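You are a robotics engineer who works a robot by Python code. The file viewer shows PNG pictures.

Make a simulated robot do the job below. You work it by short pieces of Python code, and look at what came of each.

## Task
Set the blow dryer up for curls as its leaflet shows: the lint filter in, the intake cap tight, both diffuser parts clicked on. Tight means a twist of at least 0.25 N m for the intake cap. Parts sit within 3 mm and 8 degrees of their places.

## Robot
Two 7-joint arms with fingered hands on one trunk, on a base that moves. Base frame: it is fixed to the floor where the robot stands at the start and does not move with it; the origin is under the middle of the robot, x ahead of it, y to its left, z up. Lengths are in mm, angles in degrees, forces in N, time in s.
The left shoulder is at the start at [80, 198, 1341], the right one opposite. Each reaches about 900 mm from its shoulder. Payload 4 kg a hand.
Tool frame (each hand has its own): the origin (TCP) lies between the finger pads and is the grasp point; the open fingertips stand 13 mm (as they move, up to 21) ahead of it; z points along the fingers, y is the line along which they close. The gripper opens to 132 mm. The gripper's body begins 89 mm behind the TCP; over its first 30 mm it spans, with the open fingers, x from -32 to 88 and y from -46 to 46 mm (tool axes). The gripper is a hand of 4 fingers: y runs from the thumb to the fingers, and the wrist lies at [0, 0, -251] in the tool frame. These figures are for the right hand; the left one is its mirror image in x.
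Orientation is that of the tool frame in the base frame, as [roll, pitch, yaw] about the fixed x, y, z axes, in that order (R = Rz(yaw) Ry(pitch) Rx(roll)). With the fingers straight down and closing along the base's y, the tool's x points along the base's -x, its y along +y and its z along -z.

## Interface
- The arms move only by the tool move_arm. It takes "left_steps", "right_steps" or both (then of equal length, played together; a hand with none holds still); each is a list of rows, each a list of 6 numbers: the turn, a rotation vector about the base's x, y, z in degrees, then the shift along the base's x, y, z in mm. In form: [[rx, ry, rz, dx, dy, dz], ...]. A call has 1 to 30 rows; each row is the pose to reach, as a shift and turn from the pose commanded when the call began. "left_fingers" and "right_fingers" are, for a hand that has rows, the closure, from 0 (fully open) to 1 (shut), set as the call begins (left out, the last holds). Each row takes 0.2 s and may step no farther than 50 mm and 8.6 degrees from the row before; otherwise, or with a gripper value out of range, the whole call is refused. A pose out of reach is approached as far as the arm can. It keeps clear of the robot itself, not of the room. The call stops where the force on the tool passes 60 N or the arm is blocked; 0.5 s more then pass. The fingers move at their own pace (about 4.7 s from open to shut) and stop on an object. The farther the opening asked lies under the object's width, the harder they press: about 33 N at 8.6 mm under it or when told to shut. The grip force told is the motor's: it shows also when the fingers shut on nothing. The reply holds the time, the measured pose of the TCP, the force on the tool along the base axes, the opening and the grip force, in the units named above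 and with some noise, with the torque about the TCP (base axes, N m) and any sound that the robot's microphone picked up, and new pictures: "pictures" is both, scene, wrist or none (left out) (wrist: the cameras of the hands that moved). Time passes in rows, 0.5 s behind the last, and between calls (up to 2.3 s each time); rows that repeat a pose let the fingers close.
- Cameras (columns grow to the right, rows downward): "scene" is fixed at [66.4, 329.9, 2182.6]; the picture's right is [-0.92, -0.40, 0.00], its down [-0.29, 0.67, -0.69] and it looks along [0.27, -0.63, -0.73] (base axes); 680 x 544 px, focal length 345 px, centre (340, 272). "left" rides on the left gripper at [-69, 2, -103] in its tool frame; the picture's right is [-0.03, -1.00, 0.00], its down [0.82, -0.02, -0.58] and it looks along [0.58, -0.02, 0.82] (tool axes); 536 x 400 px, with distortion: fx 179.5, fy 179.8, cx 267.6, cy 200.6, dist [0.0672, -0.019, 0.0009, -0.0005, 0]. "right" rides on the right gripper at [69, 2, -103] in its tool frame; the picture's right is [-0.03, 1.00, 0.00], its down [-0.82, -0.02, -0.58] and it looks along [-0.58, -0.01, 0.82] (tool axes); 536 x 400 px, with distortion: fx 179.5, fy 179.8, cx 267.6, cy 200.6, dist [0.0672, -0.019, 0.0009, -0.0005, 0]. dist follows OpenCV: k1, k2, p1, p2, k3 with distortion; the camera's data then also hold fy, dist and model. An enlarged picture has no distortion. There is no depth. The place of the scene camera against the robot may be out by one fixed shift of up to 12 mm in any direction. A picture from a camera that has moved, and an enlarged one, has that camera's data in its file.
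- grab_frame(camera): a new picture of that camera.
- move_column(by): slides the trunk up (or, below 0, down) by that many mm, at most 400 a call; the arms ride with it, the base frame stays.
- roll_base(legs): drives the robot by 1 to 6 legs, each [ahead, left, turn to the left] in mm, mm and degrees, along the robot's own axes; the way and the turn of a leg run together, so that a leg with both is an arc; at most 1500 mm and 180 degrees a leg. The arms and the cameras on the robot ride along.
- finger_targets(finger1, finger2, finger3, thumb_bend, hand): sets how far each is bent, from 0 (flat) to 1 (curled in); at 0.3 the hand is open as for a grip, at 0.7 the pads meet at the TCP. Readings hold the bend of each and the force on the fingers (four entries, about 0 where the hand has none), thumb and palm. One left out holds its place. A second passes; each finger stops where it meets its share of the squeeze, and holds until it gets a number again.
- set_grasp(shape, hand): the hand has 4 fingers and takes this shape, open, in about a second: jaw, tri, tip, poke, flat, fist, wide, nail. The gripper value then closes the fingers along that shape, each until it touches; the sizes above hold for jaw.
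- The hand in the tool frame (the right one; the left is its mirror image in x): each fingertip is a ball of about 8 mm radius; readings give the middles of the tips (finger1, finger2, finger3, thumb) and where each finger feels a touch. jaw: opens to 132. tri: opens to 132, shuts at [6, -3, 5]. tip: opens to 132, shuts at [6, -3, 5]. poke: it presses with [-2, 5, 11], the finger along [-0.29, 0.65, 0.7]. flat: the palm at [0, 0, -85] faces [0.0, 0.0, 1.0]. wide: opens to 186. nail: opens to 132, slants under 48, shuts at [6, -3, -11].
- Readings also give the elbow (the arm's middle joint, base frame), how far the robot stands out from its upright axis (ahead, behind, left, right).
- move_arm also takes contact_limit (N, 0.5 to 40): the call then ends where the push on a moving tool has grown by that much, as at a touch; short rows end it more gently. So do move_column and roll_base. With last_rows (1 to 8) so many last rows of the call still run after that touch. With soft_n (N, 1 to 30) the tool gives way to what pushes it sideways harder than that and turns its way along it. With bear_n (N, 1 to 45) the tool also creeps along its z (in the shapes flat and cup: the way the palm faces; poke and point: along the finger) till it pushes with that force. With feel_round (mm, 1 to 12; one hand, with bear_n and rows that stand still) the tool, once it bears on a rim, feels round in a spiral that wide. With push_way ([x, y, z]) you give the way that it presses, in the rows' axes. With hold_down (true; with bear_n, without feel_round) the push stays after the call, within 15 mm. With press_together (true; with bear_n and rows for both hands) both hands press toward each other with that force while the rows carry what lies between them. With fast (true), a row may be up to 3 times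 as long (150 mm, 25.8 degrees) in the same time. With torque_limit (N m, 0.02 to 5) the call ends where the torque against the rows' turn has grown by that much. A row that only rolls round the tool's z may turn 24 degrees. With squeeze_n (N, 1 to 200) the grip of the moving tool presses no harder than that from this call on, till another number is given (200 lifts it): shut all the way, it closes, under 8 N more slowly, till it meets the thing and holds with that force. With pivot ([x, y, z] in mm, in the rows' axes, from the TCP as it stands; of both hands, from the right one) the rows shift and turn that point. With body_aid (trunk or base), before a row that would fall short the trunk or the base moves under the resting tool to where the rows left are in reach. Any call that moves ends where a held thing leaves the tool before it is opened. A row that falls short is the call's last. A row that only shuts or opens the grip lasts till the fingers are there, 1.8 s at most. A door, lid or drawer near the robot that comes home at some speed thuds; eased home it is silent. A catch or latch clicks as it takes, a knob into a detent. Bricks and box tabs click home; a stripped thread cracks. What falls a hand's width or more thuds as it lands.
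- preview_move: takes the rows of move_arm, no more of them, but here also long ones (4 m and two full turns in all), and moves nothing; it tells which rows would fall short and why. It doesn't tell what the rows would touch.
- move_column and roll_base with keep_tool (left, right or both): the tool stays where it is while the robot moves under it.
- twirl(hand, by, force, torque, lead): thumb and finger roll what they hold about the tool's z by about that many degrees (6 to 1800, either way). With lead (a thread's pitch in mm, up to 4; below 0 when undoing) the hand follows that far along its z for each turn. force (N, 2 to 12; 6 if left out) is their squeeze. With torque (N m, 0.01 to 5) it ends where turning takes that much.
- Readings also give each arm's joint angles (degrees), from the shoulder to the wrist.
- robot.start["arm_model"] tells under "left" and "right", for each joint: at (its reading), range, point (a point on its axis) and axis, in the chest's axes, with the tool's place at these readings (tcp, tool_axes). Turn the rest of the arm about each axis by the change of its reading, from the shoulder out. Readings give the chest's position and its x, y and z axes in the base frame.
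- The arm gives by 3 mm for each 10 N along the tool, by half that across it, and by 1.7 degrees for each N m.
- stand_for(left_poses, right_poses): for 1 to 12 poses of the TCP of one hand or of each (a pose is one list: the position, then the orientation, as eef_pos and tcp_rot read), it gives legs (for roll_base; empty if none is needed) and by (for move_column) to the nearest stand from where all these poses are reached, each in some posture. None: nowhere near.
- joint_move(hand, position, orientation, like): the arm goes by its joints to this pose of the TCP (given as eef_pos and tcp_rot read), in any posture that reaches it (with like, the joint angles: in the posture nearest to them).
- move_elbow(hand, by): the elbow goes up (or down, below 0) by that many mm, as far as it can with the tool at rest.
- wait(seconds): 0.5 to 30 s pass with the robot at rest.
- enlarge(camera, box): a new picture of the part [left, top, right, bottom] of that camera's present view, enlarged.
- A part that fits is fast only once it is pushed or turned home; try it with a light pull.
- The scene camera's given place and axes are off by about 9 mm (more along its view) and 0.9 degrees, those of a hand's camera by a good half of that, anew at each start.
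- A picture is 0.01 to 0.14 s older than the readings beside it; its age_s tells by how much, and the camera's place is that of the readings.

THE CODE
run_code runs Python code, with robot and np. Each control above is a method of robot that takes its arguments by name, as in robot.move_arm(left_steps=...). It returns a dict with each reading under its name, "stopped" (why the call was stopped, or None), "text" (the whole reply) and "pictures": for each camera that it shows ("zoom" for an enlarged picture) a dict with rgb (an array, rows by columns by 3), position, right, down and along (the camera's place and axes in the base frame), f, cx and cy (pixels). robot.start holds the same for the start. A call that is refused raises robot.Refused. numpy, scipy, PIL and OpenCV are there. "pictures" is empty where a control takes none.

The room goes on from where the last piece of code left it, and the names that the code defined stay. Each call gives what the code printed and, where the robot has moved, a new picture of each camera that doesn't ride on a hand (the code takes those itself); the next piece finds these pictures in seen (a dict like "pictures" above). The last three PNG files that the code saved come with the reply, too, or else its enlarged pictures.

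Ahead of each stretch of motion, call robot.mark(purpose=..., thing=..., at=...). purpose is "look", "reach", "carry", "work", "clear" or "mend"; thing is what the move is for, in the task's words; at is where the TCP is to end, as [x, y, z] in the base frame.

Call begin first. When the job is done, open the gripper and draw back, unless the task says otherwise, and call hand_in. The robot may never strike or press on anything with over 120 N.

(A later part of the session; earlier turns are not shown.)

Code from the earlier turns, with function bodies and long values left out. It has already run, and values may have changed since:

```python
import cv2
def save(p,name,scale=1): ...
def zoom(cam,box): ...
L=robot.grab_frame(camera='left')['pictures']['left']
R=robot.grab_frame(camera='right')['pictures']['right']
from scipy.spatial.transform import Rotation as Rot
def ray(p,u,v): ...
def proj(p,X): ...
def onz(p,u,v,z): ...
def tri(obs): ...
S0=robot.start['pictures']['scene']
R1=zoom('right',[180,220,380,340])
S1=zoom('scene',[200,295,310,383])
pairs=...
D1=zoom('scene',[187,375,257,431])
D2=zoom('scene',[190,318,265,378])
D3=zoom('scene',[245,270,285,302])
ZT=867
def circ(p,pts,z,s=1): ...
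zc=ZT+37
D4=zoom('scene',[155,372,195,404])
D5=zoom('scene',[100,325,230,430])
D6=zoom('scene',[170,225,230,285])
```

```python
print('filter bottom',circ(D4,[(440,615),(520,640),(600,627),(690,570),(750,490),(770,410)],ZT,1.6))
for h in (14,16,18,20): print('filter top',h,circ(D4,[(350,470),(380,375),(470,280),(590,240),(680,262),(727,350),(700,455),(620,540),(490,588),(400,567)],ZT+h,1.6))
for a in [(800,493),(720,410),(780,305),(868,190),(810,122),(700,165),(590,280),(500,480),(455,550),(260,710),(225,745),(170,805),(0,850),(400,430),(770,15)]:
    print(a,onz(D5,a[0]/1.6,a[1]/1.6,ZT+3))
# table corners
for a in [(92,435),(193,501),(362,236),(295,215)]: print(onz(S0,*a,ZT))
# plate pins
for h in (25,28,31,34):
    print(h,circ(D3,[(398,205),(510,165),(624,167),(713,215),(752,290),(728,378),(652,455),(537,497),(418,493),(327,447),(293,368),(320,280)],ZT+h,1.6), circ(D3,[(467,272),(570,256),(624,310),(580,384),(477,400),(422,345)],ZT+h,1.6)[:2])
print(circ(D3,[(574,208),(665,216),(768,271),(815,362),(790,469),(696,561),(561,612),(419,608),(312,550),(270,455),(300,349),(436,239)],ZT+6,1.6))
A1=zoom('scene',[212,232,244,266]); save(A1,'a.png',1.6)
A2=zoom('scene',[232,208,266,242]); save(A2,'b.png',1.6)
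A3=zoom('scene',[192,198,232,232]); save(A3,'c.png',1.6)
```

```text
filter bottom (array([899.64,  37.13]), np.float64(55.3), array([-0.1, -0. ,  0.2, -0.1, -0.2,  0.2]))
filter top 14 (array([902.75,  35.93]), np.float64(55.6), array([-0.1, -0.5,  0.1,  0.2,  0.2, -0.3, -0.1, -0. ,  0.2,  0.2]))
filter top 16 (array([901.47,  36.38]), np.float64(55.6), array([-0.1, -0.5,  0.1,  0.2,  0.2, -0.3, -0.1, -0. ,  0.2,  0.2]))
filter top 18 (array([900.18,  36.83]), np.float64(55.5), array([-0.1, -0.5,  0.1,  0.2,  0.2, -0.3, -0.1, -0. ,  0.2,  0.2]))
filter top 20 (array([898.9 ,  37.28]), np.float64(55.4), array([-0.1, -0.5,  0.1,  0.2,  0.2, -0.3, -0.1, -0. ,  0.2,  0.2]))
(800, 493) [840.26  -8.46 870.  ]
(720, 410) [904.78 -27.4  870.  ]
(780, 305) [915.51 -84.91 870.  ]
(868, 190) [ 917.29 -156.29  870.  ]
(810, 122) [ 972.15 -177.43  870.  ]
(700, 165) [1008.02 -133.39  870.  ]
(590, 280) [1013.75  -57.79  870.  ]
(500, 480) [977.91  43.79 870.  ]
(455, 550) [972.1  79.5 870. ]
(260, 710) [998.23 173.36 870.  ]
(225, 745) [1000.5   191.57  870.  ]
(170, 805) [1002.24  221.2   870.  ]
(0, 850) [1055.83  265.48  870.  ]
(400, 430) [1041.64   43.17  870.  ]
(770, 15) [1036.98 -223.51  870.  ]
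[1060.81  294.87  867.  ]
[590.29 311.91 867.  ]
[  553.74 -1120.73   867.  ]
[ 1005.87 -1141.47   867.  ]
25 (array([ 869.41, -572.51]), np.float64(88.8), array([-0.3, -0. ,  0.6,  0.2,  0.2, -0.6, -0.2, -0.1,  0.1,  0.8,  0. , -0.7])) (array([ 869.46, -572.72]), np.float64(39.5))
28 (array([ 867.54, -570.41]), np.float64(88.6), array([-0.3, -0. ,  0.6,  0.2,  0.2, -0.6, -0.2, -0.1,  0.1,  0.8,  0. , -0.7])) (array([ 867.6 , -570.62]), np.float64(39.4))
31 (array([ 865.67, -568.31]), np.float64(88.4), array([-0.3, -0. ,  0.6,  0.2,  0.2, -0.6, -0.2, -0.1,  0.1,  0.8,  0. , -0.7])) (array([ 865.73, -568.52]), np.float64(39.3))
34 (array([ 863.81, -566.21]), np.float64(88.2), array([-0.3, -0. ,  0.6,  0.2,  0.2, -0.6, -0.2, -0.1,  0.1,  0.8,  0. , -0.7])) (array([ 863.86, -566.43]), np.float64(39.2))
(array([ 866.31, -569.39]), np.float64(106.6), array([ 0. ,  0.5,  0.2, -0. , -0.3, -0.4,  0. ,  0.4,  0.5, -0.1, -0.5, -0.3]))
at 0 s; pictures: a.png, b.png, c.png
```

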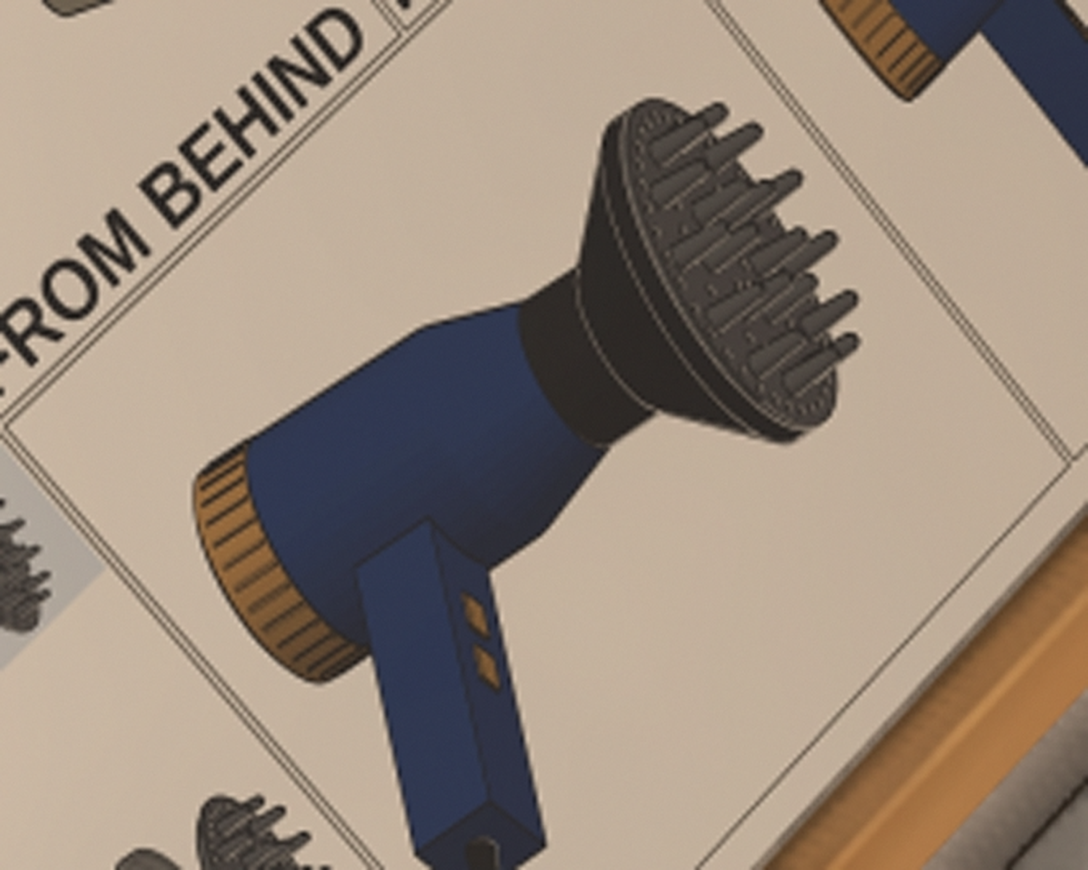

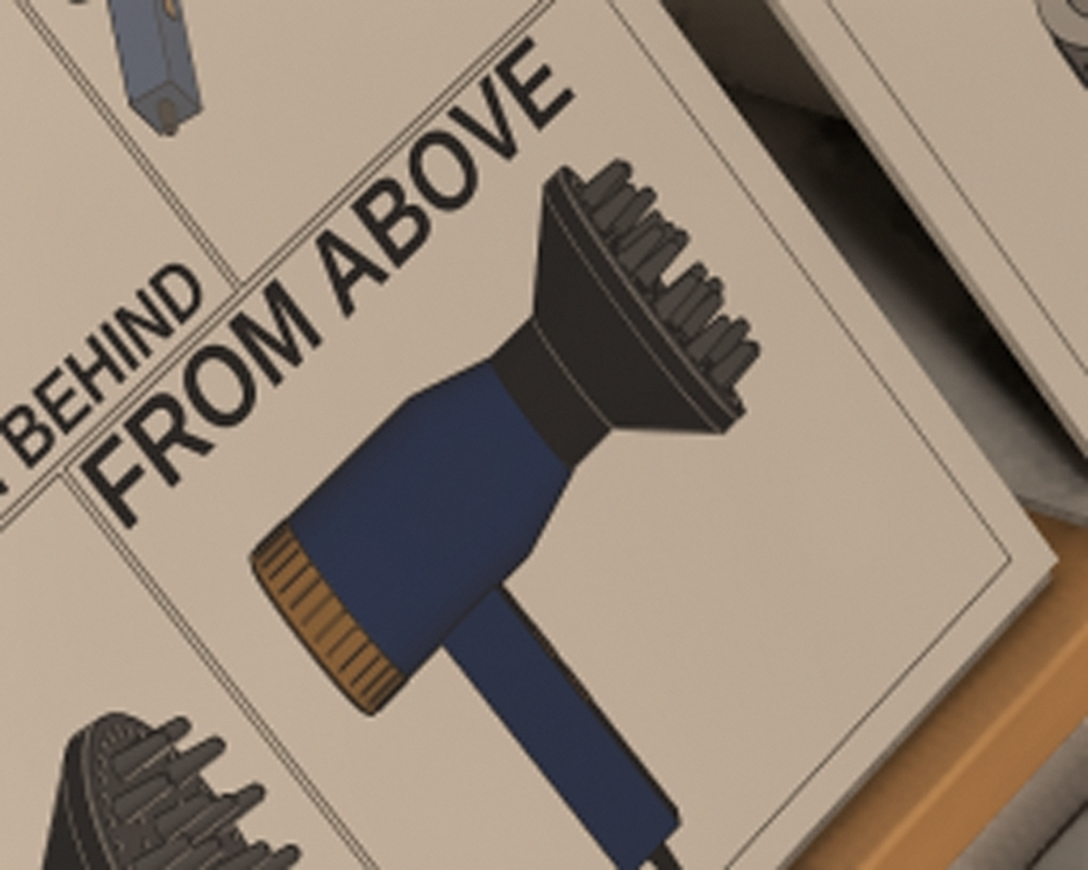

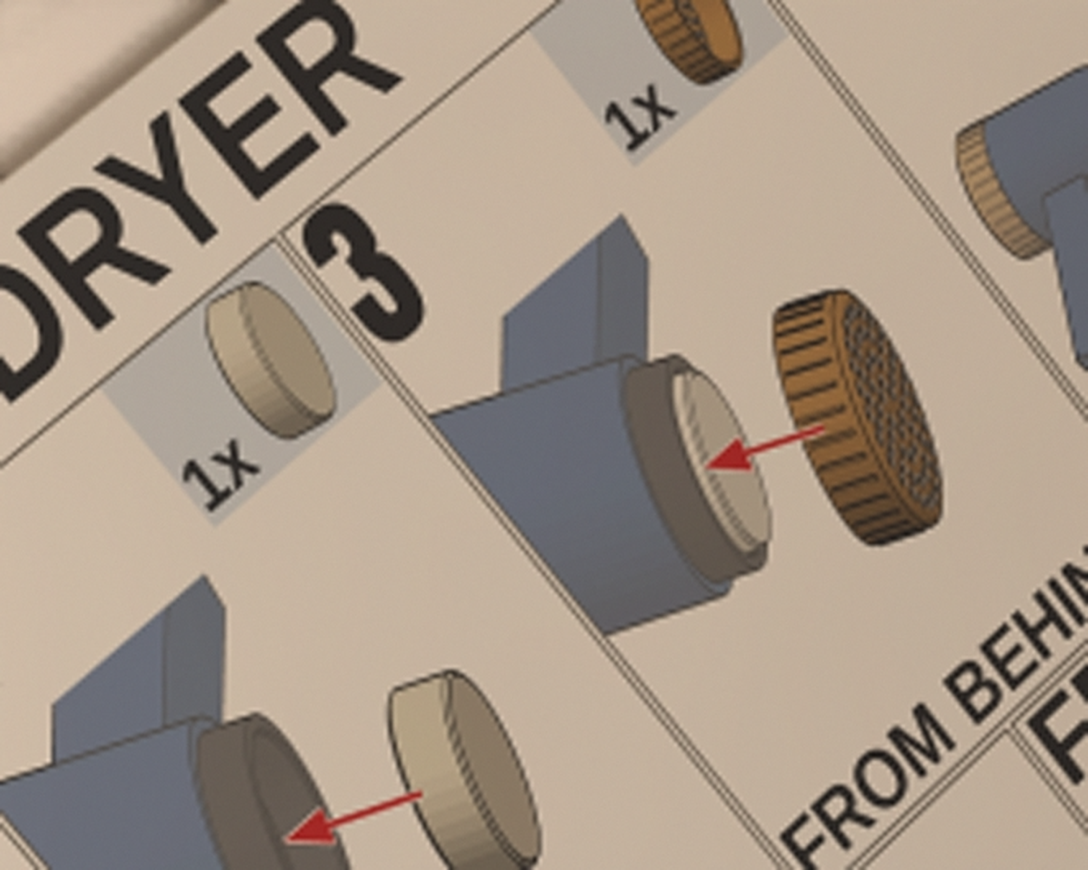

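```python
H1=zoom('scene',[295,335,345,390]); save(H1,'a.png',1.6)
H2=zoom('scene',[245,435,305,490]); save(H2,'b.png',1.6)
H3=zoom('scene',[170,220,400,544]); save(H3,'c.png',1.6)
# base front from right camera
for a in [(1240-804,62),(1340-804,58)]: print('base',onz(R,a[0]/1.5,a[1]/1.5,0),onz(R,a[0]/1.5,a[1]/1.5,40))
for a in [(983-804,202),(1338-804,208),(1372-804,168)]: print('legs',onz(R,a[0]/1.5,a[1]/1.5,0))
for z in (150,200,250,300): print('shelf',z,onz(R,(1250-804)/1.5,248/1.5,z))
for a in [(390,186),(470,186)]: print('baseL',onz(L,a[0]/1.5,a[1]/1.5,0),onz(L,a[0]/1.5,a[1]/1.5,40))
print([m for m in dir(robot) if not m.startswith('_')])
```

```text
base [ 226.17 -126.31    0.  ] [ 229.75 -130.2    40.  ]
base [228.32 167.85   0.  ] [231.82 153.18  40.  ]
legs [  611.38 -1089.09     0.  ]
legs [661.9  280.69   0.  ]
legs [525.41 362.56   0.  ]
shelf 150 [751.13 -75.72 150.  ]
shelf 200 [728.44 -84.03 200.  ]
shelf 250 [705.76 -92.35 250.  ]
shelf 300 [ 683.07 -100.67  300.  ]
baseL [200.92 149.38   0.  ] [209.75 148.1   40.  ]
baseL [ 207.14 -152.42    0.  ] [ 215.73 -142.63   40.  ]
['Refused', 'start']
at 0 s; pictures: a.png, b.png, c.png
```

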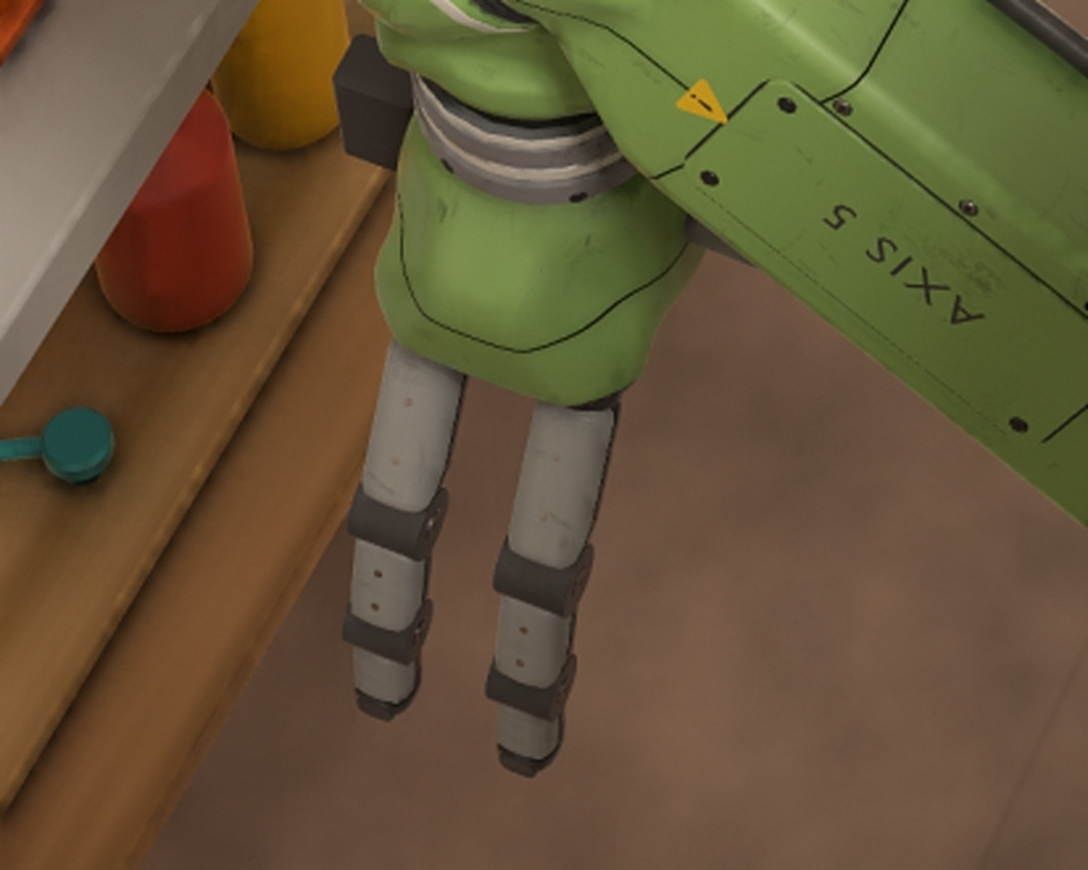

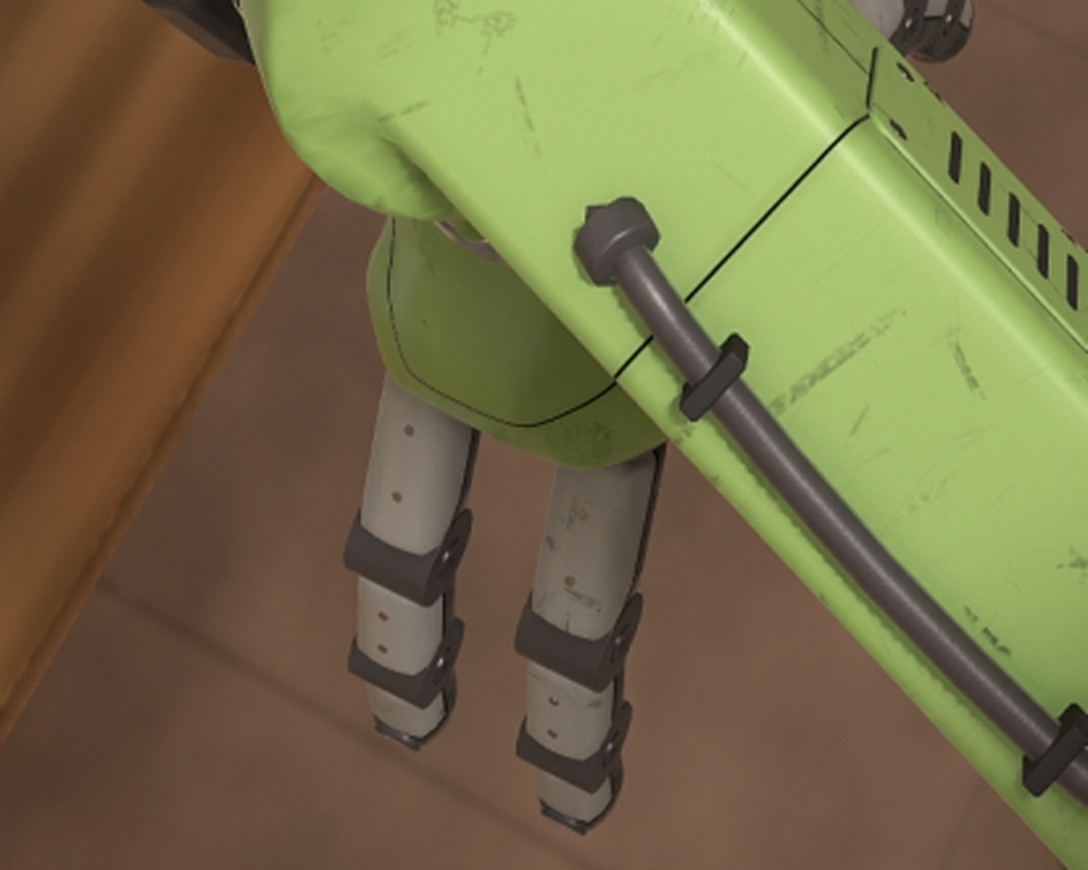

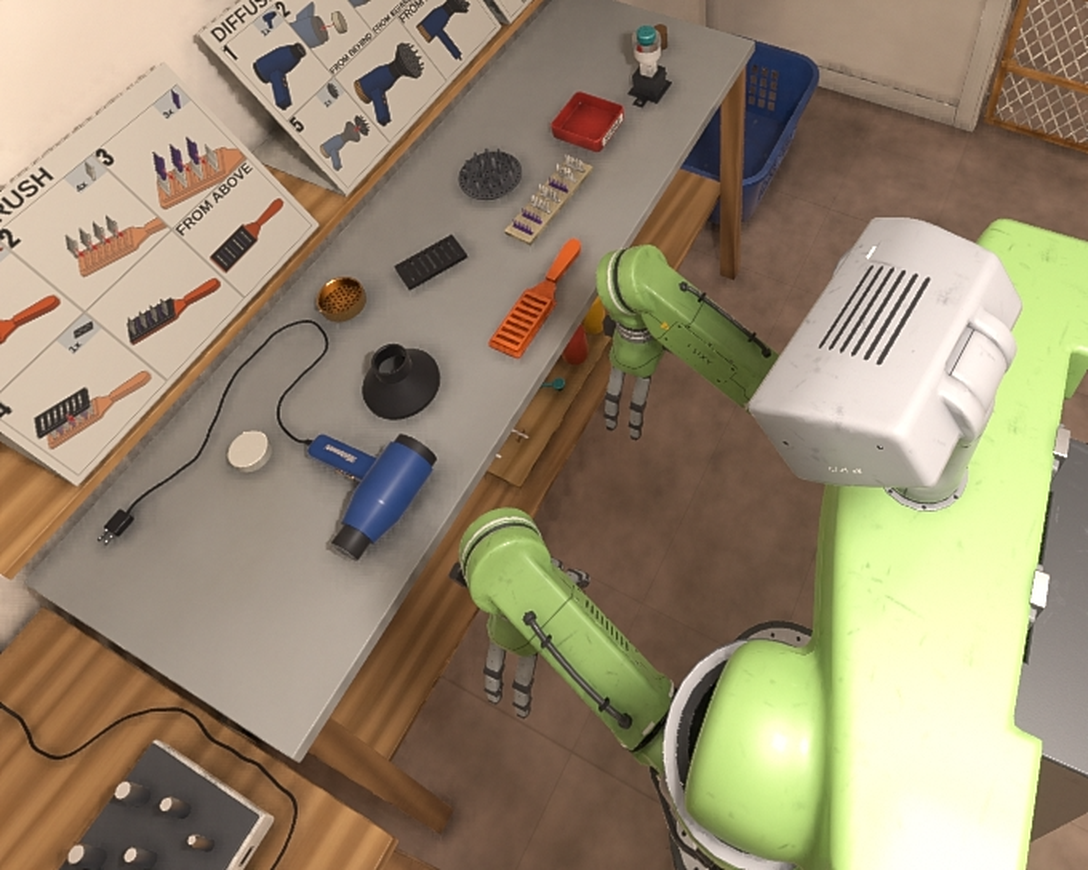

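```python
AM=robot.start['arm_model']
def rv(axis,deg): 
    axis=np.array(axis,float); return Rot.from_rotvec(axis/np.linalg.norm(axis)*np.radians(deg)).as_matrix()
X,Y,Z=np.eye(3)
def fk(h,q,chest=np.array([0,0,1341.])):
    m=AM[h]; Rm=np.eye(3); t=np.zeros(3); pts=[];axs=[]
    for i in range(7):
        p=np.array(m['point'][i]);a=np.array(m['axis'][i])
        pts.append(Rm@p+t+chest);axs.append(Rm@a)
        Ri=rv(a,q[i]-m['at'][i]); t=Rm@(p-Ri@p)+t; Rm=Rm@Ri
    return Rm@np.array(m['tcp'])+t+chest, Rm@np.array(m['tool_axes']).T, np.array(pts), np.array(axs)
def ik(h,p,Rt,q0,chest,it=60):
    q=np.array(q0,float); rg=np.array(AM[h]['range'])
    for k in range(it):
        P,Rc,pts,axs=fk(h,q,chest)
        e=np.r_[(p-P)/300,Rot.from_matrix(Rt@Rc.T).as_rotvec()]
        if np.linalg.norm(e)<1e-3: break
        J=np.vstack([np.cross(axs,P-pts).T/300,axs.T])
        for _ in range(3):
            dq=np.degrees(J.T@np.linalg.solve(J@J.T+1e-3*np.eye(6),e))
            bad=((q>=rg[:,1]-1e-6)&(dq>0))|((q<=rg[:,0]+1e-6)&(dq<0))
            if not bad.any(): break
            J[:,bad]=0
        q=np.clip(q+dq*min(1,10/max(1e-9,abs(dq).max())),rg[:,0],rg[:,1])
    return q,np.linalg.norm(e[:3])*300+np.degrees(np.linalg.norm(e[3:]))
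def frame(z,x):
    z=np.array(z,float);z/=np.linalg.norm(z);x=np.array(x,float);x=x-z*(x@z);x/=np.linalg.norm(x)
    return np.stack([x,np.cross(z,x),z],1)
def simpath(h,q,wps,chest,show=True):
    P,Rc,_,_=fk(h,q,chest)
    for name,p,Rt in wps:
        p=np.array(p,float); w=Rot.from_matrix(Rt@Rc.T).as_rotvec()
        n=int(max(np.linalg.norm(p-P)/30,np.degrees(np.linalg.norm(w))/6))+1; worst=0;m6=999
        for i in range(1,n+1):
            q,e=ik(h,P+(p-P)*i/n,Rot.from_rotvec(w*i/n).as_matrix()@Rc,q,chest);worst=max(worst,e);m6=min(m6,abs(q[5]))
        if show: print(h,name,np.round(q),'err %.1f worst %.1f min q6 %.0f'%(e,worst,m6),'elbow',np.round(fk(h,q,chest)[2][3]))
        P,Rc=p,Rt
    return q
DOWN=frame(-Z,-X)
def down(yaw): return rv(Z,yaw)@DOWN
def side(psi,el,xup): # el: elevation of tool z
    z=[np.cos(np.radians(psi))*np.cos(np.radians(el)),np.sin(np.radians(psi))*np.cos(np.radians(el)),np.sin(np.radians(el))]
    return frame(z,Z*xup)
for chest in (np.array([270,0,1341.]),):
    print(chest)
    G=down(90)
    simpath('left',AM['left']['at'],[('pre',(668,47,990),G),('grasp',(668,47,900),G),('lift',(668,47,960),G),('up',(700,40,975),rv(Z,0)@rv(X,-90)@G),
      ('bowl',(765,-145,1010),rv(Z,20)@rv(X,-90)@G),('mid',(720,-50,1050),rv(Z,-20)@rv(Y,-40)@G),('nozup',(740,0,980),rv(Z,-70)@rv(X,90)@G),('lay',(668,47,920),G)],chest)
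    A=side(40,-18,1);B=side(70,18,-1)
    for sg in (1,-1):
      simpath('right',AM['right']['at'],[('pre',(890,37,990),down(20)),('filter',(900,37,893),down(20)),('over',(700,40,1130),down(20)),('in',(700,40,1095),down(20)),
      ('m',(820,-150,1100),side(30,-55,-1)@rv(Z,sg*90)),('cap',(943,-231,895),A),('m2',(850,-150,1080),side(55,0,1)@rv(Z,-sg*90)),('put',(700,40,1075),B),('back',(680,-30,1130),B),('top',(700,40,1130),down(90)),('top',(700,40,1095),down(170))],chest)
```

```text
[ 270.    0. 1341.]
left pre [-25. -32.  86.  64. 106. 164. -49.] err 0.0 worst 0.1 min q6 160 elbow [ 409.  169. 1130.]
left grasp [-25. -22.  55.  80. 119. 149. -36.] err 0.0 worst 0.0 min q6 149 elbow [ 401.  173. 1065.]
left lift [-25. -28.  74.  72. 108. 162. -47.] err 0.0 worst 0.0 min q6 154 elbow [ 408.  170. 1103.]
left up [  5.  26. -26. 128. 164. 164. -51.] err 143.5 worst 143.5 min q6 151 elbow [ 461.  207. 1023.]
left bowl [-24.  10. -26. 102. 121. -48. 172.] err 46.4 worst 172.1 min q6 48 elbow [ 366.  190. 1004.]
left mid [-10.  -9. -22. 147.  48. -75. 172.] err 124.0 worst 124.0 min q6 50 elbow [ 272.  212. 1012.]
left nozup [-53.   2. -18. 126. -50. -83. 172.] err 78.0 worst 120.7 min q6 77 elbow [ 344.  205. 1002.]
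left lay [  6. -66.  95.  52.  47. -81. 172.] err 155.6 worst 155.6 min q6 74 elbow [ 308.  194. 1143.]
right pre [-23.  45.  21.  40. 129. 136.  43.] err 0.1 worst 0.1 min q6 136 elbow [ 612.  -83. 1188.]
right filter [-23.  53.   3.  35. 144. 111.  57.] err 0.1 worst 0.1 min q6 111 elbow [ 619.  -83. 1176.]
right over [-34.   7.  95.  16. 106. 164.  30.] err 46.8 worst 46.8 min q6 122 elbow [ 496.  -98. 1245.]
right in [-34.  -5.  95.  29. 106. 164.  30.] err 27.1 worst 37.8 min q6 164 elbow [ 476. -111. 1211.]
right m [  4.  -1.  45. 100. 140. 149.  98.] err 0.0 worst 23.5 min q6 149 elbow [ 489. -207. 1078.]
right cap [ 18.  30. -10. 106. 164. 131. 172.] err 157.3 worst 157.3 min q6 123 elbow [ 514. -251. 1050.]
right m2 [-21.  -9. -10. 138. 164.  40. 172.] err 158.9 worst 158.9 min q6 40 elbow [ 305. -214. 1005.]
right put [-14.  -3. -26. 115. 141. -65. 172.] err 44.6 worst 154.7 min q6 4 elbow [ 293. -211. 1009.]
right back [-10. -12. -26. 128. 142. -63. 172.] err 79.0 worst 79.0 min q6 63 elbow [ 241. -216. 1022.]
right top [  3. -66.  95.  75.  59. -92. 172.] err 243.1 worst 243.1 min q6 53 elbow [ 308. -196. 1144.]
right top [ -29.   10.   95.    2.   52. -135.  172.] err 87.9 worst 232.9 min q6 95 elbow [ 507. -108. 1253.]
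right pre [-23.  45.  21.  40. 129. 136.  43.] err 0.1 worst 0.1 min q6 136 elbow [ 612.  -83. 1188.]
right filter [-23.  53.   3.  35. 144. 111.  57.] err 0.1 worst 0.1 min q6 111 elbow [ 619.  -83. 1176.]
right over [-34.   7.  95.  16. 106. 164.  30.] err 46.8 worst 46.8 min q6 122 elbow [ 496.  -98. 1245.]
right in [-34.  -5.  95.  29. 106. 164.  30.] err 27.1 worst 37.8 min q6 164 elbow [ 476. -111. 1211.]
right m [  4. -22.  79.  75. 154. 127. -70.] err 0.0 worst 24.8 min q6 127 elbow [ 447. -204. 1126.]
right cap [  -0.   14.   -8.  111.  164.   80. -136.] err 129.5 worst 129.5 min q6 80 elbow [ 444. -197. 1015.]
right m2 [  19.   32.   -8.  130.  164.  164. -104.] err 132.8 worst 144.5 min q6 91 elbow [ 526. -258. 1058.]
right put [ -3.  20.  -8. 143. 164. 164.   4.] err 122.1 worst 141.1 min q6 164 elbow [ 476. -191. 1027.]
right back [ -1. -66.  95.  41. 149. -90. 172.] err 58.6 worst 58.6 min q6 88 elbow [ 308. -198. 1144.]
right top [  3. -66.  95.  75.  59. -92. 172.] err 243.1 worst 243.1 min q6 75 elbow [ 308. -196. 1144.]
right top [ -29.   10.   95.    2.   52. -135.  172.] err 87.9 worst 232.9 min q6 95 elbow [ 507. -108. 1253.]
at 0 s; pictures: none, as the robot has not moved
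```

```python
rng=np.random.default_rng(0)
def iks(h,p,Rt,chest,n=24):
    rg=np.array(AM[h]['range']);out=[]
    for k in range(n):
        q0=np.r_[0,rng.uniform(-30,30),rng.uniform(0,90),70,rng.uniform(-150,150,3)]
        q,e=ik(h,np.array(p,float),Rt,q0,chest,80)
        if e<1: out.append(q)
    g={}
    for q in out: g.setdefault((np.sign(q[5]),np.sign(q[4]) if abs(q[4])>60 else 0,np.sign(q[6]) if abs(q[6])>100 else 0),[]).append(q)
    return [max(v,key=lambda q:-abs(q[2]-60)) for k,v in sorted(g.items())]
def lst(h,name,p,Rt,chest):
    print(h,name,*['\n     '+str(np.round(q)) for q in iks(h,p,Rt,chest)])
chest=np.array([270,0,1341.])
G=down(90)
lst('left','grasp',(668,47,900),G,chest)
for yaw in (0,45,90): lst('left','up%d'%yaw,(760,0,975),rv(Z,yaw)@rv(X,-90)@G,chest)
for yaw in (-45,-90,-135): lst('left','nozup%d'%yaw,(760,0,980),rv(Z,yaw)@rv(X,90)@G,chest)
for psi in (0,30): lst('right','cap%d'%psi,(943,-231,895),side(psi,-18,1),chest)
for psi in (40,80): lst('right','put%d'%psi,(760,0,1075),side(psi,18,-1),chest)
lst('right','top',(760,0,1095),down(90),chest)
print(robot.preview_move(left_steps=[[0,0,90,30,-60,-50],list(Rot.from_matrix(rv(Z,45)@rv(X,-90)@rv(Z,90)).as_rotvec(degrees=True))+[120,-110,0]])['text'])
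```

```text
left grasp 
     [ -25.  -32.   74.   64.   51. -136. -104.] 
     [ -25.  -28.   67.   71.   55. -141. -100.] 
     [ -25.  -19.   49.   85.   65. -154.  -89.] 
     [-25. -26.  62.  75. 123. 144. -32.]
left up0 
     [   7.    5.   19.   62.  131. -120. -143.] 
     [   7.   -7.   54.   28. -133.  120.  -56.]
left up45 
     [  -5.  -31.   24.   94.  105.  -47. -172.] 
     [ -5. -51.  66.  62. 119. -49. 172.] 
     [ -5. -33.  29.  90. -98.  47. -18.]
left up90 
     [-51. -45.  62.  62. -83. -61.  31.] 
     [ -51.  -55.   87.   35.   56.   64. -170.] 
     [-51. -30.  30.  87.  72.  60. 168.]
left nozup-45 
     [ -58.    1.   52.   19.  -40. -129. -117.] 
     [-58.   2.  59.   9.  49. 128. -24.]
left nozup-90 
     [ -51.  -44.   58.   67.  -81.  -60. -152.] 
     [-51. -53.  79.  46.  60.  62.   5.] 
     [-51. -43.  55.  69.  67.  60.  -5.]
left nozup-135 
     [ -5. -46.  55.  72. 113. -48.  -2.] 
     [ -5. -48.  58.  70. -91.  48. 152.]
right cap0 
     [  5. -24.  65.  34.  58.  -7.  34.] 
     [  5. -25.  72.  25.  91.  -6.   0.] 
     [   5.  -20.   52.   48. -151.   11. -126.] 
     [  5. -25.  76.  19. -69.   6. 154.] 
     [  5. -24.  82.   8. -44.   9. 127.]
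right cap30 
     [ 22.  -5.  66.   6. 101. -56.   0.] 
     [  22.   -4.   68.    2. -108.   56.  148.]
right put40 
     [-11. -48.  56.  76. 142. -44. 154.] 
     [-11. -39.  38.  89. -65.  40. -42.] 
     [-11. -54.  68.  66. -58.  47. -55.]
right put80 
     [   6.  -18.   53.   50.  142. -106. -153.] 
     [   6.  -15.   45.   57. -105.  105.  -38.]
right top
left hand would fall short: row 2 (row 2: joint 5 at its end (1 is at the shoulder); short by 72.0 mm and 68.0 degrees; another posture of the arm reaches the last pose; with body_aid the robot looks for a place from which the rows are in reach)
left fingertips at the last pose, as now bent (base frame): [[443.0, -55.0, 969.0], [443.0, -55.0, 1005.0], [547.0, 50.0, 1005.0], [547.0, 50.0, 969.0]]
at 0 s; pictures: scene
```

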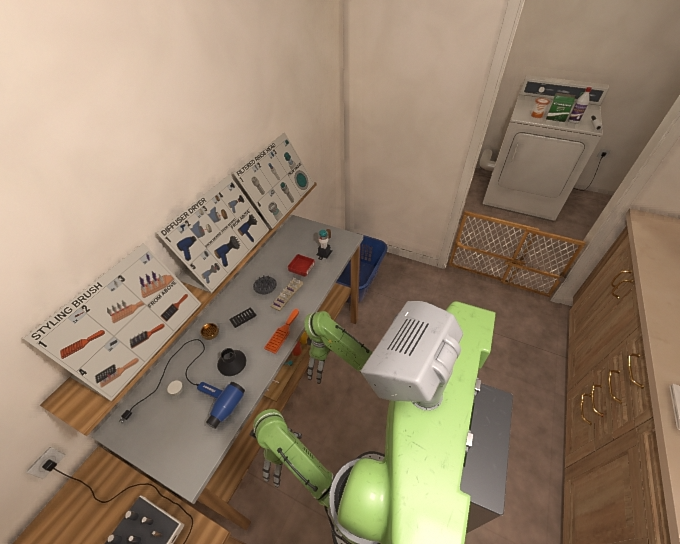

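```python
m=AM['right'];P=np.array(m['point'])
ex=np.r_[(P[5]-P[1])[:2],0];ex/=np.linalg.norm(ex)
l=[complex((P[b]-P[a])@ex,(P[b]-P[a])[2]) for a,b in ((1,2),(2,3),(3,5))]
fa=np.degrees(np.arcsin(m['axis'][4][2]))
print(np.abs(l),np.degrees(np.angle(l)),fa)
q2,q3,q4=np.meshgrid(np.arange(-64,122,1.5),np.arange(-24,94,1.5),np.arange(4,146,1.5),indexing='ij')
d2=q2-m['at'][1];d3=d2+q3-m['at'][2];d4=d3+q4-m['at'][3]
W=l[0]*np.exp(1j*np.radians(d2))+l[1]*np.exp(1j*np.radians(d3))+l[2]*np.exp(1j*np.radians(d4));el=fa+d4
for dz in (60,30,0,-30,-60,-90,-120,-150,-200,-250,-300,-400,-450):
    k=(abs(W.imag-dz)<3)&(el<27.5)&(W.real>100)
    print(dz,W.real[k].min().round(),W.real[k].max().round(),el[k].min().round())
for base in ([943,-231,895],): print(robot.stand_for(right_poses=[[900,37,893,180,0,180],[780,20,1080,180,0,180],[866,-569,893,180,0,180]],left_poses=[[668,47,900,180,0,90]])['text'])
# leaflets' places (bottom corners on the shelf behind the table)
for z in (867,900,950): print(z,[onz(S0,*a,z) for a in ((111,400),(202,303),(212,293),(269,230))])
```

```text
[168.03 171.76 307.21] [-133.44  -32.51   21.38] 28.11221936027599
60 510.0 644.0 2.0
30 479.0 646.0 -1.0
0 464.0 647.0 -3.0
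-30 441.0 646.0 -6.0
-60 409.0 644.0 -9.0
-90 341.0 641.0 -12.0
-120 213.0 636.0 -15.0
-150 101.0 630.0 -18.0
-200 101.0 616.0 -22.0
-250 100.0 598.0 -27.0
-300 100.0 575.0 -31.0
-400 100.0 511.0 -43.0
-450 100.0 467.0 -49.0
legs: [[375.0, -375.0, 0.0], [0.0, 0.0, 60.0]]
by: 0.0
867 [array([1102.72,  172.31,  867.  ]), array([1087.46, -353.57,  867.  ]), array([1082.63, -423.97,  867.  ]), array([1078.01, -953.16,  867.  ])]
900 [array([1076.73,  176.26,  900.  ]), array([1061.84, -336.42,  900.  ]), array([1057.14, -405.06,  900.  ]), array([1052.63, -920.97,  900.  ])]
950 [array([1037.34,  182.25,  950.  ]), array([1023.04, -310.45,  950.  ]), array([1018.52, -376.41,  950.  ]), array([1014.19, -872.21,  950.  ])]
at 0 s; pictures: scene
```

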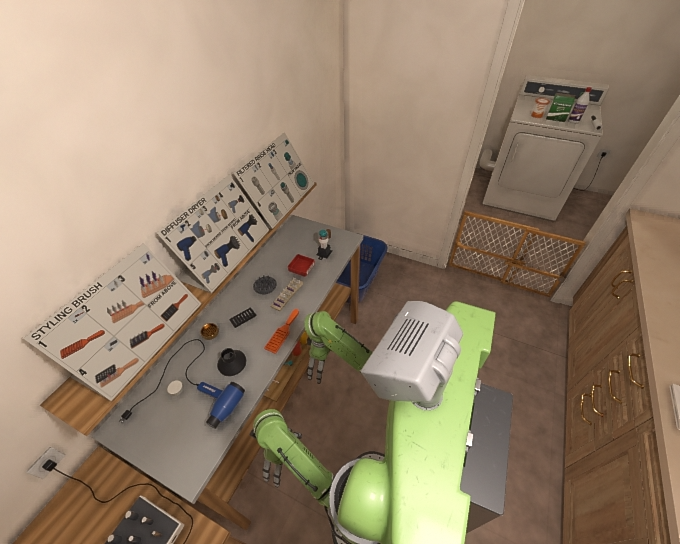

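```python
ST=dict(robot.start)
def upd(r,show=True):
    global ST
    ST.update({k:v for k,v in r.items() if k!='pictures'})
    if show: print(r['text'])
    return r
def pose(h): return np.array(ST[h+'_eef_pos'],float),Rot.from_euler('xyz',ST[h+'_tcp_rot'],degrees=True).as_matrix()
def eul(Rm): return [float(a) for a in Rot.from_matrix(Rm).as_euler('xyz',degrees=True)]
c0=np.array([0,0,1341.])
qL,e=ik('left',np.array([372,205,978.]),down(-90),[0,-45,88,73,72,-160,80],c0);print(qL,e)
qR,e=ik('right',np.array([575,55,1005.]),down(0),[-25,30,30,50,40,-130,-30],c0);print(qR,e)
# size of the box opposite the camera
p,_=pose('right')
for a in [(333,75),(345,152),(352,35),(395,170)]:
    o,d=ray(H1,a[0]/1.6,a[1]/1.6)
    print([o+d*(p[1]+dy-o[1])/d[1]-p for dy in (15,-15)])
robot.mark(purpose='reach',thing='blow dryer',at=[372,205,978])
r=upd(robot.joint_move(hand='left',position=[372,205,978],orientation=eul(down(-90)),like=[float(a) for a in qL]))
```

```text
[   1.43  -48.12   86.09   79.79   73.31 -162.96   71.9 ] 0.011331941964579005
[ -26.94   31.53   40.6    38.74   57.1  -144.08   -5.99] 0.0010300841692718926
[array([ 36.61,  15.  , 162.89]), array([ 56.44, -15.  , 106.54])]
[array([ 36.08,  15.  , 131.48]), array([ 55.88, -15.  ,  73.42])]
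[array([ 30.43,  15.  , 182.75]), array([ 49.92, -15.  , 127.49])]
[array([ 23.55,  15.  , 132.09]), array([ 42.66, -15.  ,  74.07])]
t: 7.1
left_eef_pos: [371.2, 205.1, 979.1]
left_tcp_rot: [180.0, 0.2, 89.7]
left_ft_force: [-0.3, -0.7, 0.1]
left_torque: [-0.01, -0.01, 0.05]
left_gripper_width: 132.1
left_grasp_force: 0.1
left_shape: jaw
left_bend: [0.3, 0.3, 0.3, 0.3]
left_finger forces: [0.0, 0.0, 0.0, 0.0, 0.1, 0.0]
left_fingertips: [[-17.7, 73.7, 5.6], [18.1, 74.2, 5.3], [18.5, -73.9, 5.0], [-17.9, -73.6, 5.8]]
left_joint angles: [1.6, -48.9, 86.0, 80.2, 71.6, -160.8, 69.5]
left_elbow: [84.6, 200.2, 1122.1]
right_eef_pos: [393.3, -235.3, 986.4]
right_tcp_rot: [-180.0, -0.1, -180.0]
right_ft_force: [0.3, 0.7, 0.0]
right_torque: [0.01, -0.03, 0.01]
right_gripper_width: 131.7
right_grasp_force: 0.0
right_shape: jaw
right_bend: [0.3, 0.3, 0.3, 0.3]
right_finger forces: [0.0, 0.0, 0.1, 0.0, 0.0, 0.0]
right_fingertips: [[17.8, 74.7, 4.5], [-17.7, 74.4, 5.1], [-17.5, -74.3, 5.0], [17.5, -74.2, 5.1]]
right_joint angles: [6.9, -42.6, 86.9, 73.8, 104.8, 165.0, 7.8]
right_elbow: [107.7, -199.3, 1124.8]
trunk travel left (down, up): [-751.0, 89.0]
robot x, y, heading: [-0.1, -0.9, 0.2]
stands out: [455.0, 275.0, 275.0, 319.0]
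chest position: [0.6, 0.7, 1344.6]
chest axes: [[1.0, 0.0, -0.001], [0.0, 1.0, 0.0001], [0.001, -0.0001, 1.0]]
at 7 s; pictures: scene
```

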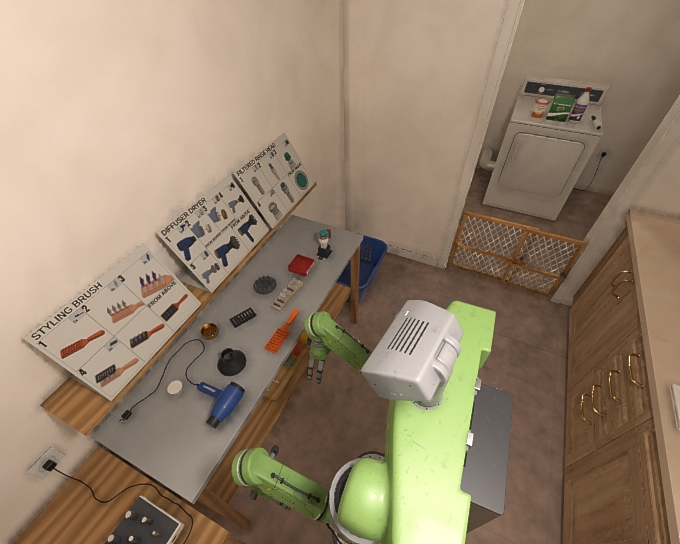

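```python
robot.mark(purpose='reach',thing='lint filter',at=[565,60,1005])
r=upd(robot.joint_move(hand='right',position=[565,60,1005],orientation=eul(down(0)),like=[float(a) for a in qR]))
def grab(c): return robot.grab_frame(camera=c)['pictures'][c]
Ra=grab('right');La=grab('left')
save(np.hstack([La['rgb'],Ra['rgb']]),'a.png',1.5)
Ra1=zoom('right',[150,180,350,330]);save(Ra1,'b.png',2)
Sa=zoom('scene',[170,330,320,450]);save(Sa,'c.png',1.6)
```

```text
t: 14.0
left_eef_pos: [372.6, 206.0, 978.0]
left_tcp_rot: [180.0, 0.3, 89.7]
left_ft_force: [0.1, 0.0, 0.3]
left_torque: [0.0, -0.04, -0.03]
left_gripper_width: 132.1
left_grasp_force: 0.2
left_shape: jaw
left_bend: [0.3, 0.3, 0.3, 0.3]
left_finger forces: [0.1, 0.0, 0.0, 0.1, 0.0, 0.1]
left_fingertips: [[-17.7, 73.7, 5.6], [18.1, 74.2, 5.3], [18.5, -73.9, 5.0], [-17.9, -73.6, 5.8]]
left_joint angles: [1.6, -50.4, 88.6, 79.3, 72.3, -161.6, 70.2]
left_elbow: [81.8, 198.1, 1119.4]
right_eef_pos: [565.1, 61.1, 1004.2]
right_tcp_rot: [-180.0, 0.0, 179.9]
right_ft_force: [0.5, 1.0, 0.4]
right_torque: [0.0, -0.01, 0.01]
right_gripper_width: 131.8
right_grasp_force: 0.0
right_shape: jaw
right_bend: [0.3, 0.3, 0.3, 0.3]
right_finger forces: [0.0, 0.0, 0.0, 0.1, 0.0, 0.0]
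right_fingertips: [[17.8, 74.7, 4.5], [-17.7, 74.4, 5.1], [-17.5, -74.3, 5.0], [17.5, -74.2, 5.1]]
right_joint angles: [-28.0, 25.8, 62.4, 16.1, 47.8, -131.2, -14.1]
right_elbow: [294.8, -85.6, 1215.0]
trunk travel left (down, up): [-751.0, 89.0]
robot x, y, heading: [-0.1, -0.9, 0.2]
stands out: [619.0, 275.0, 275.0, 288.0]
chest position: [3.0, 1.2, 1338.0]
chest axes: [[1.0, 0.0, -0.002], [0.0, 1.0, -0.0008], [0.002, 0.0008, 1.0]]
at 14 s; pictures: scene, a.png, b.png, c.png
```

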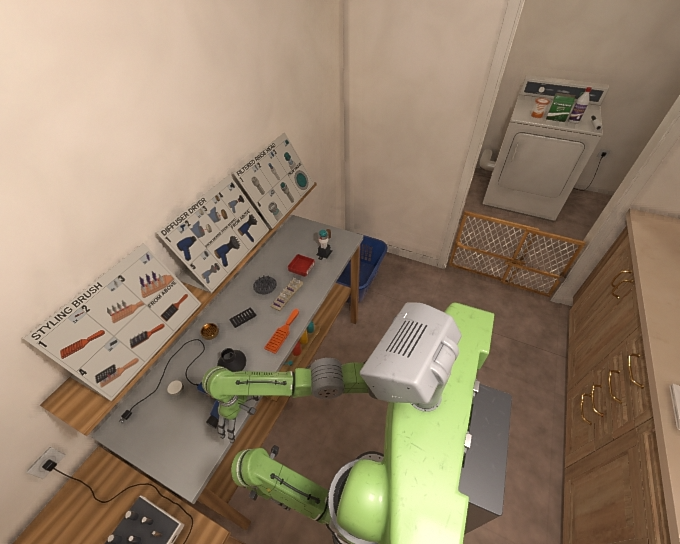

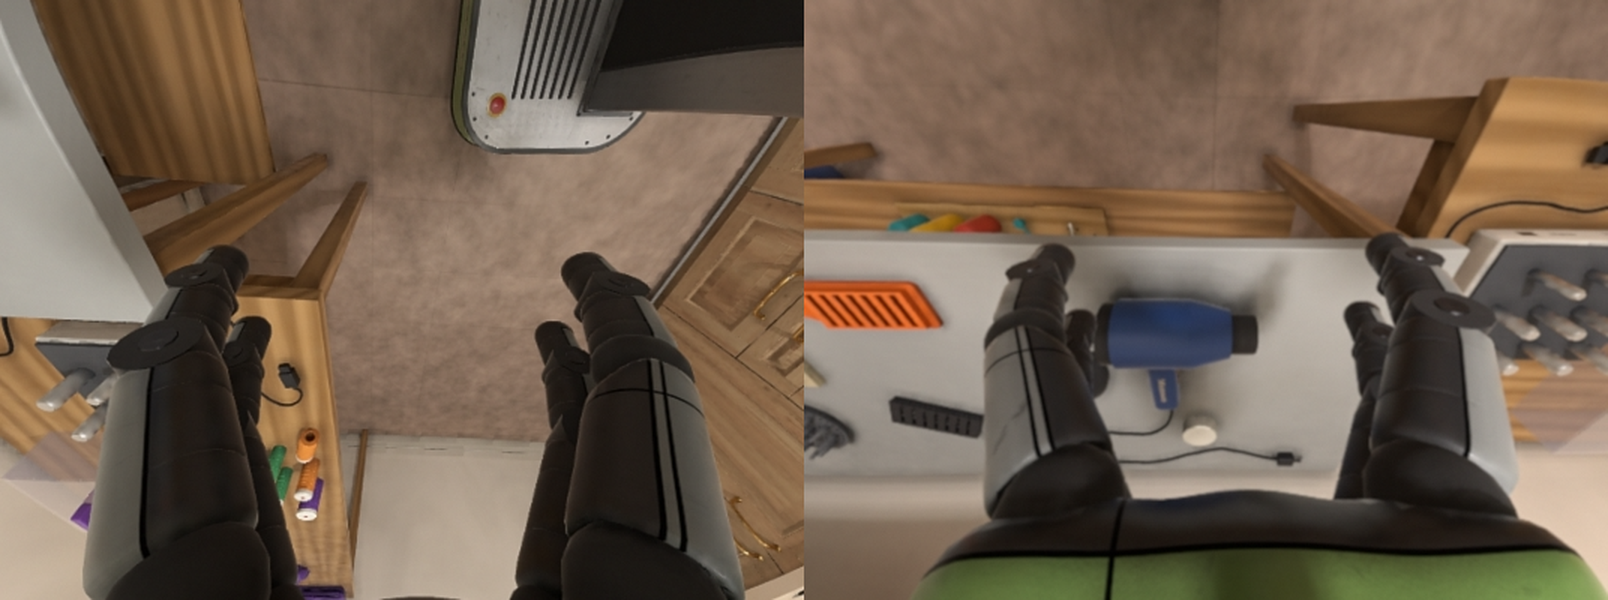

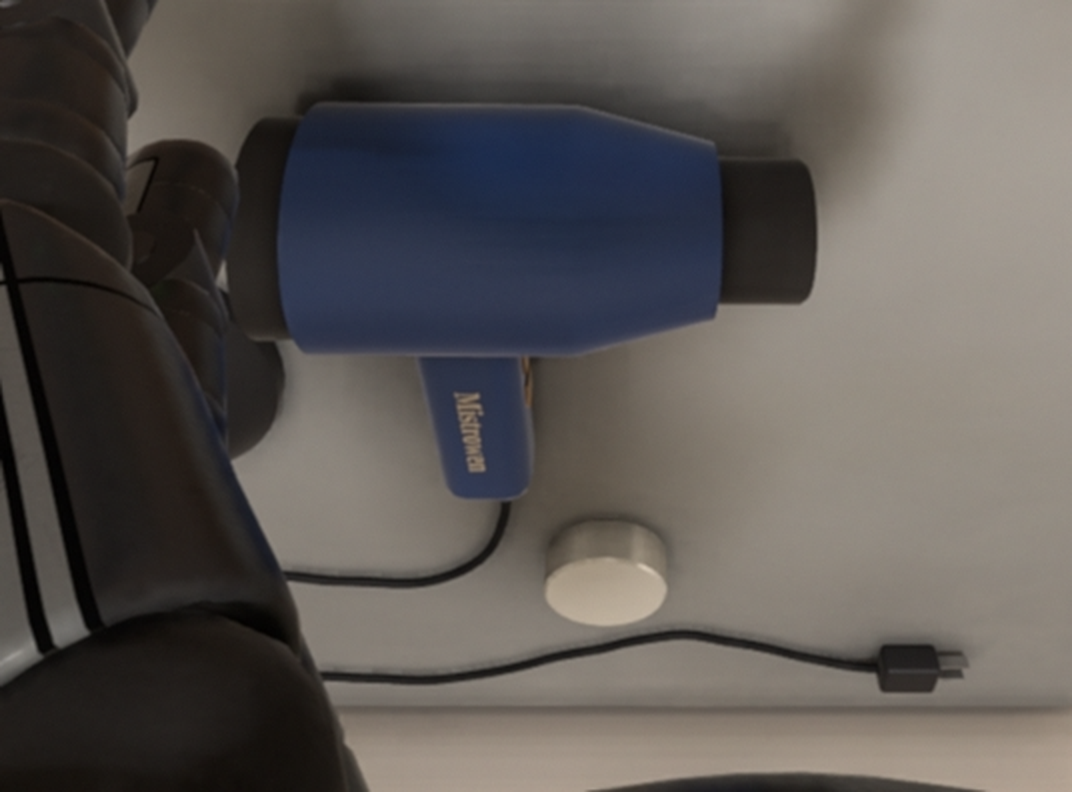

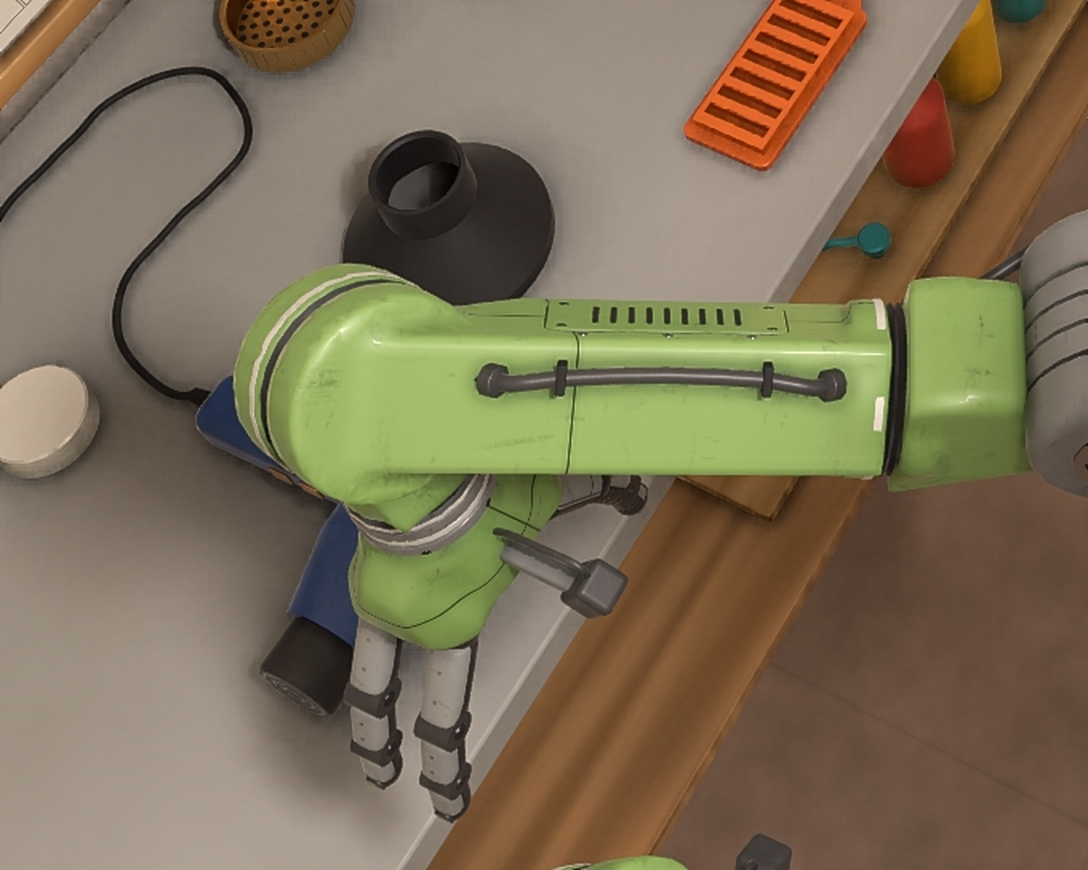

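```python
def tips(h):
    p,Rm=pose(h); return p+np.array(ST[h+'_fingertips'])@Rm.T
print(proj(Sa,tips('right'))*1.6)
print('R cam tips',proj(Ra,tips('right'))*1.5+[804,0]); print('L cam tips',proj(La,tips('left'))*1.5)
print('filter',circ(Ra1,[(544,594),(560,570),(606,558),(650,570),(666,594),(645,618),(606,626),(562,616)],ZT+19,2))
def axisray(p,a,b,s):
    o,d1=ray(p,a[0]/s,a[1]/s);o,d2=ray(p,b[0]/s,b[1]/s);d=d1+d2;d/=np.linalg.norm(d)
    M=o+d*(zc-o[2])/d[2];return M,np.linalg.norm(d1-d2)*np.linalg.norm(M-o)
for n,(a,b) in dict(rear=((262,119),(252,338)),rearblue=((317,103),(303,353)),taper=((580,105),(580,355)),front=((714,143),(715,318)),noz=((803,159),(803,303))).items(): print(n,axisray(Ra1,a,b,2))
print('filter tri',tri([(Ra1,605/2,594/2),(D4,538/1.6,414/1.6)]))
N1=zoom('scene',[90,470,200,544]); save(N1,'a.png',1.6)
N2=zoom('right',[420,130,536,270]); save(N2,'b.png',2)
Sb=zoom('scene',[205,405,255,445]); tipsb=tips('right'); Sc=zoom('scene',[235,465,285,505]); tipsc=tips('left')
def draw(p,pts,s=1.6,col=(0,255,0),im=None,rad=2):
    if im is None: im=cv2.resize(p['rgb'],None,fx=s,fy=s,interpolation=cv2.INTER_CUBIC)
    for u,v in proj(p,pts): 
        if abs(u)<1e4 and abs(v)<1e4: cv2.circle(im,(int(round(u*s)),int(round(v*s))),rad,col,-1)
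    return im
save(np.hstack([draw(Sb,tipsb,1.2),draw(Sc,tipsc,1.2)]),'c.png')
```

```text
[[414.5  796.08]
 [349.84 762.5 ]
 [539.5  467.74]
 [600.41 496.05]]
R cam tips [[1378.35  248.79]
 [1352.31  313.7 ]
 [1059.84  319.74]
 [1032.55  257.07]]
L cam tips [[228.46 246.54]
 [252.02 313.17]
 [542.85 320.55]
 [569.46 254.85]]
filter (array([906.51,  43.91]), np.float64(53.5), array([-0.4, -0.3,  0.9, -0.2, -0.6,  0.1,  0.5, -0. ]))
rear (array([676.88, -44.47, 904.  ]), np.float64(60.57881396400401))
rearblue (array([676.94, -29.56, 904.  ]), np.float64(69.0002513233557))
taper (array([679.91,  45.9 , 904.  ]), np.float64(69.11436254936562))
front (array([681.56,  83.66, 904.  ]), np.float64(48.656424108594344))
noz (array([682.59, 108.58, 904.  ]), np.float64(40.136946011702626))
filter tri (array([893.67,  41.96, 894.04]), [2.6, 2.6])
at 14 s; pictures: a.png, b.png, c.png
```

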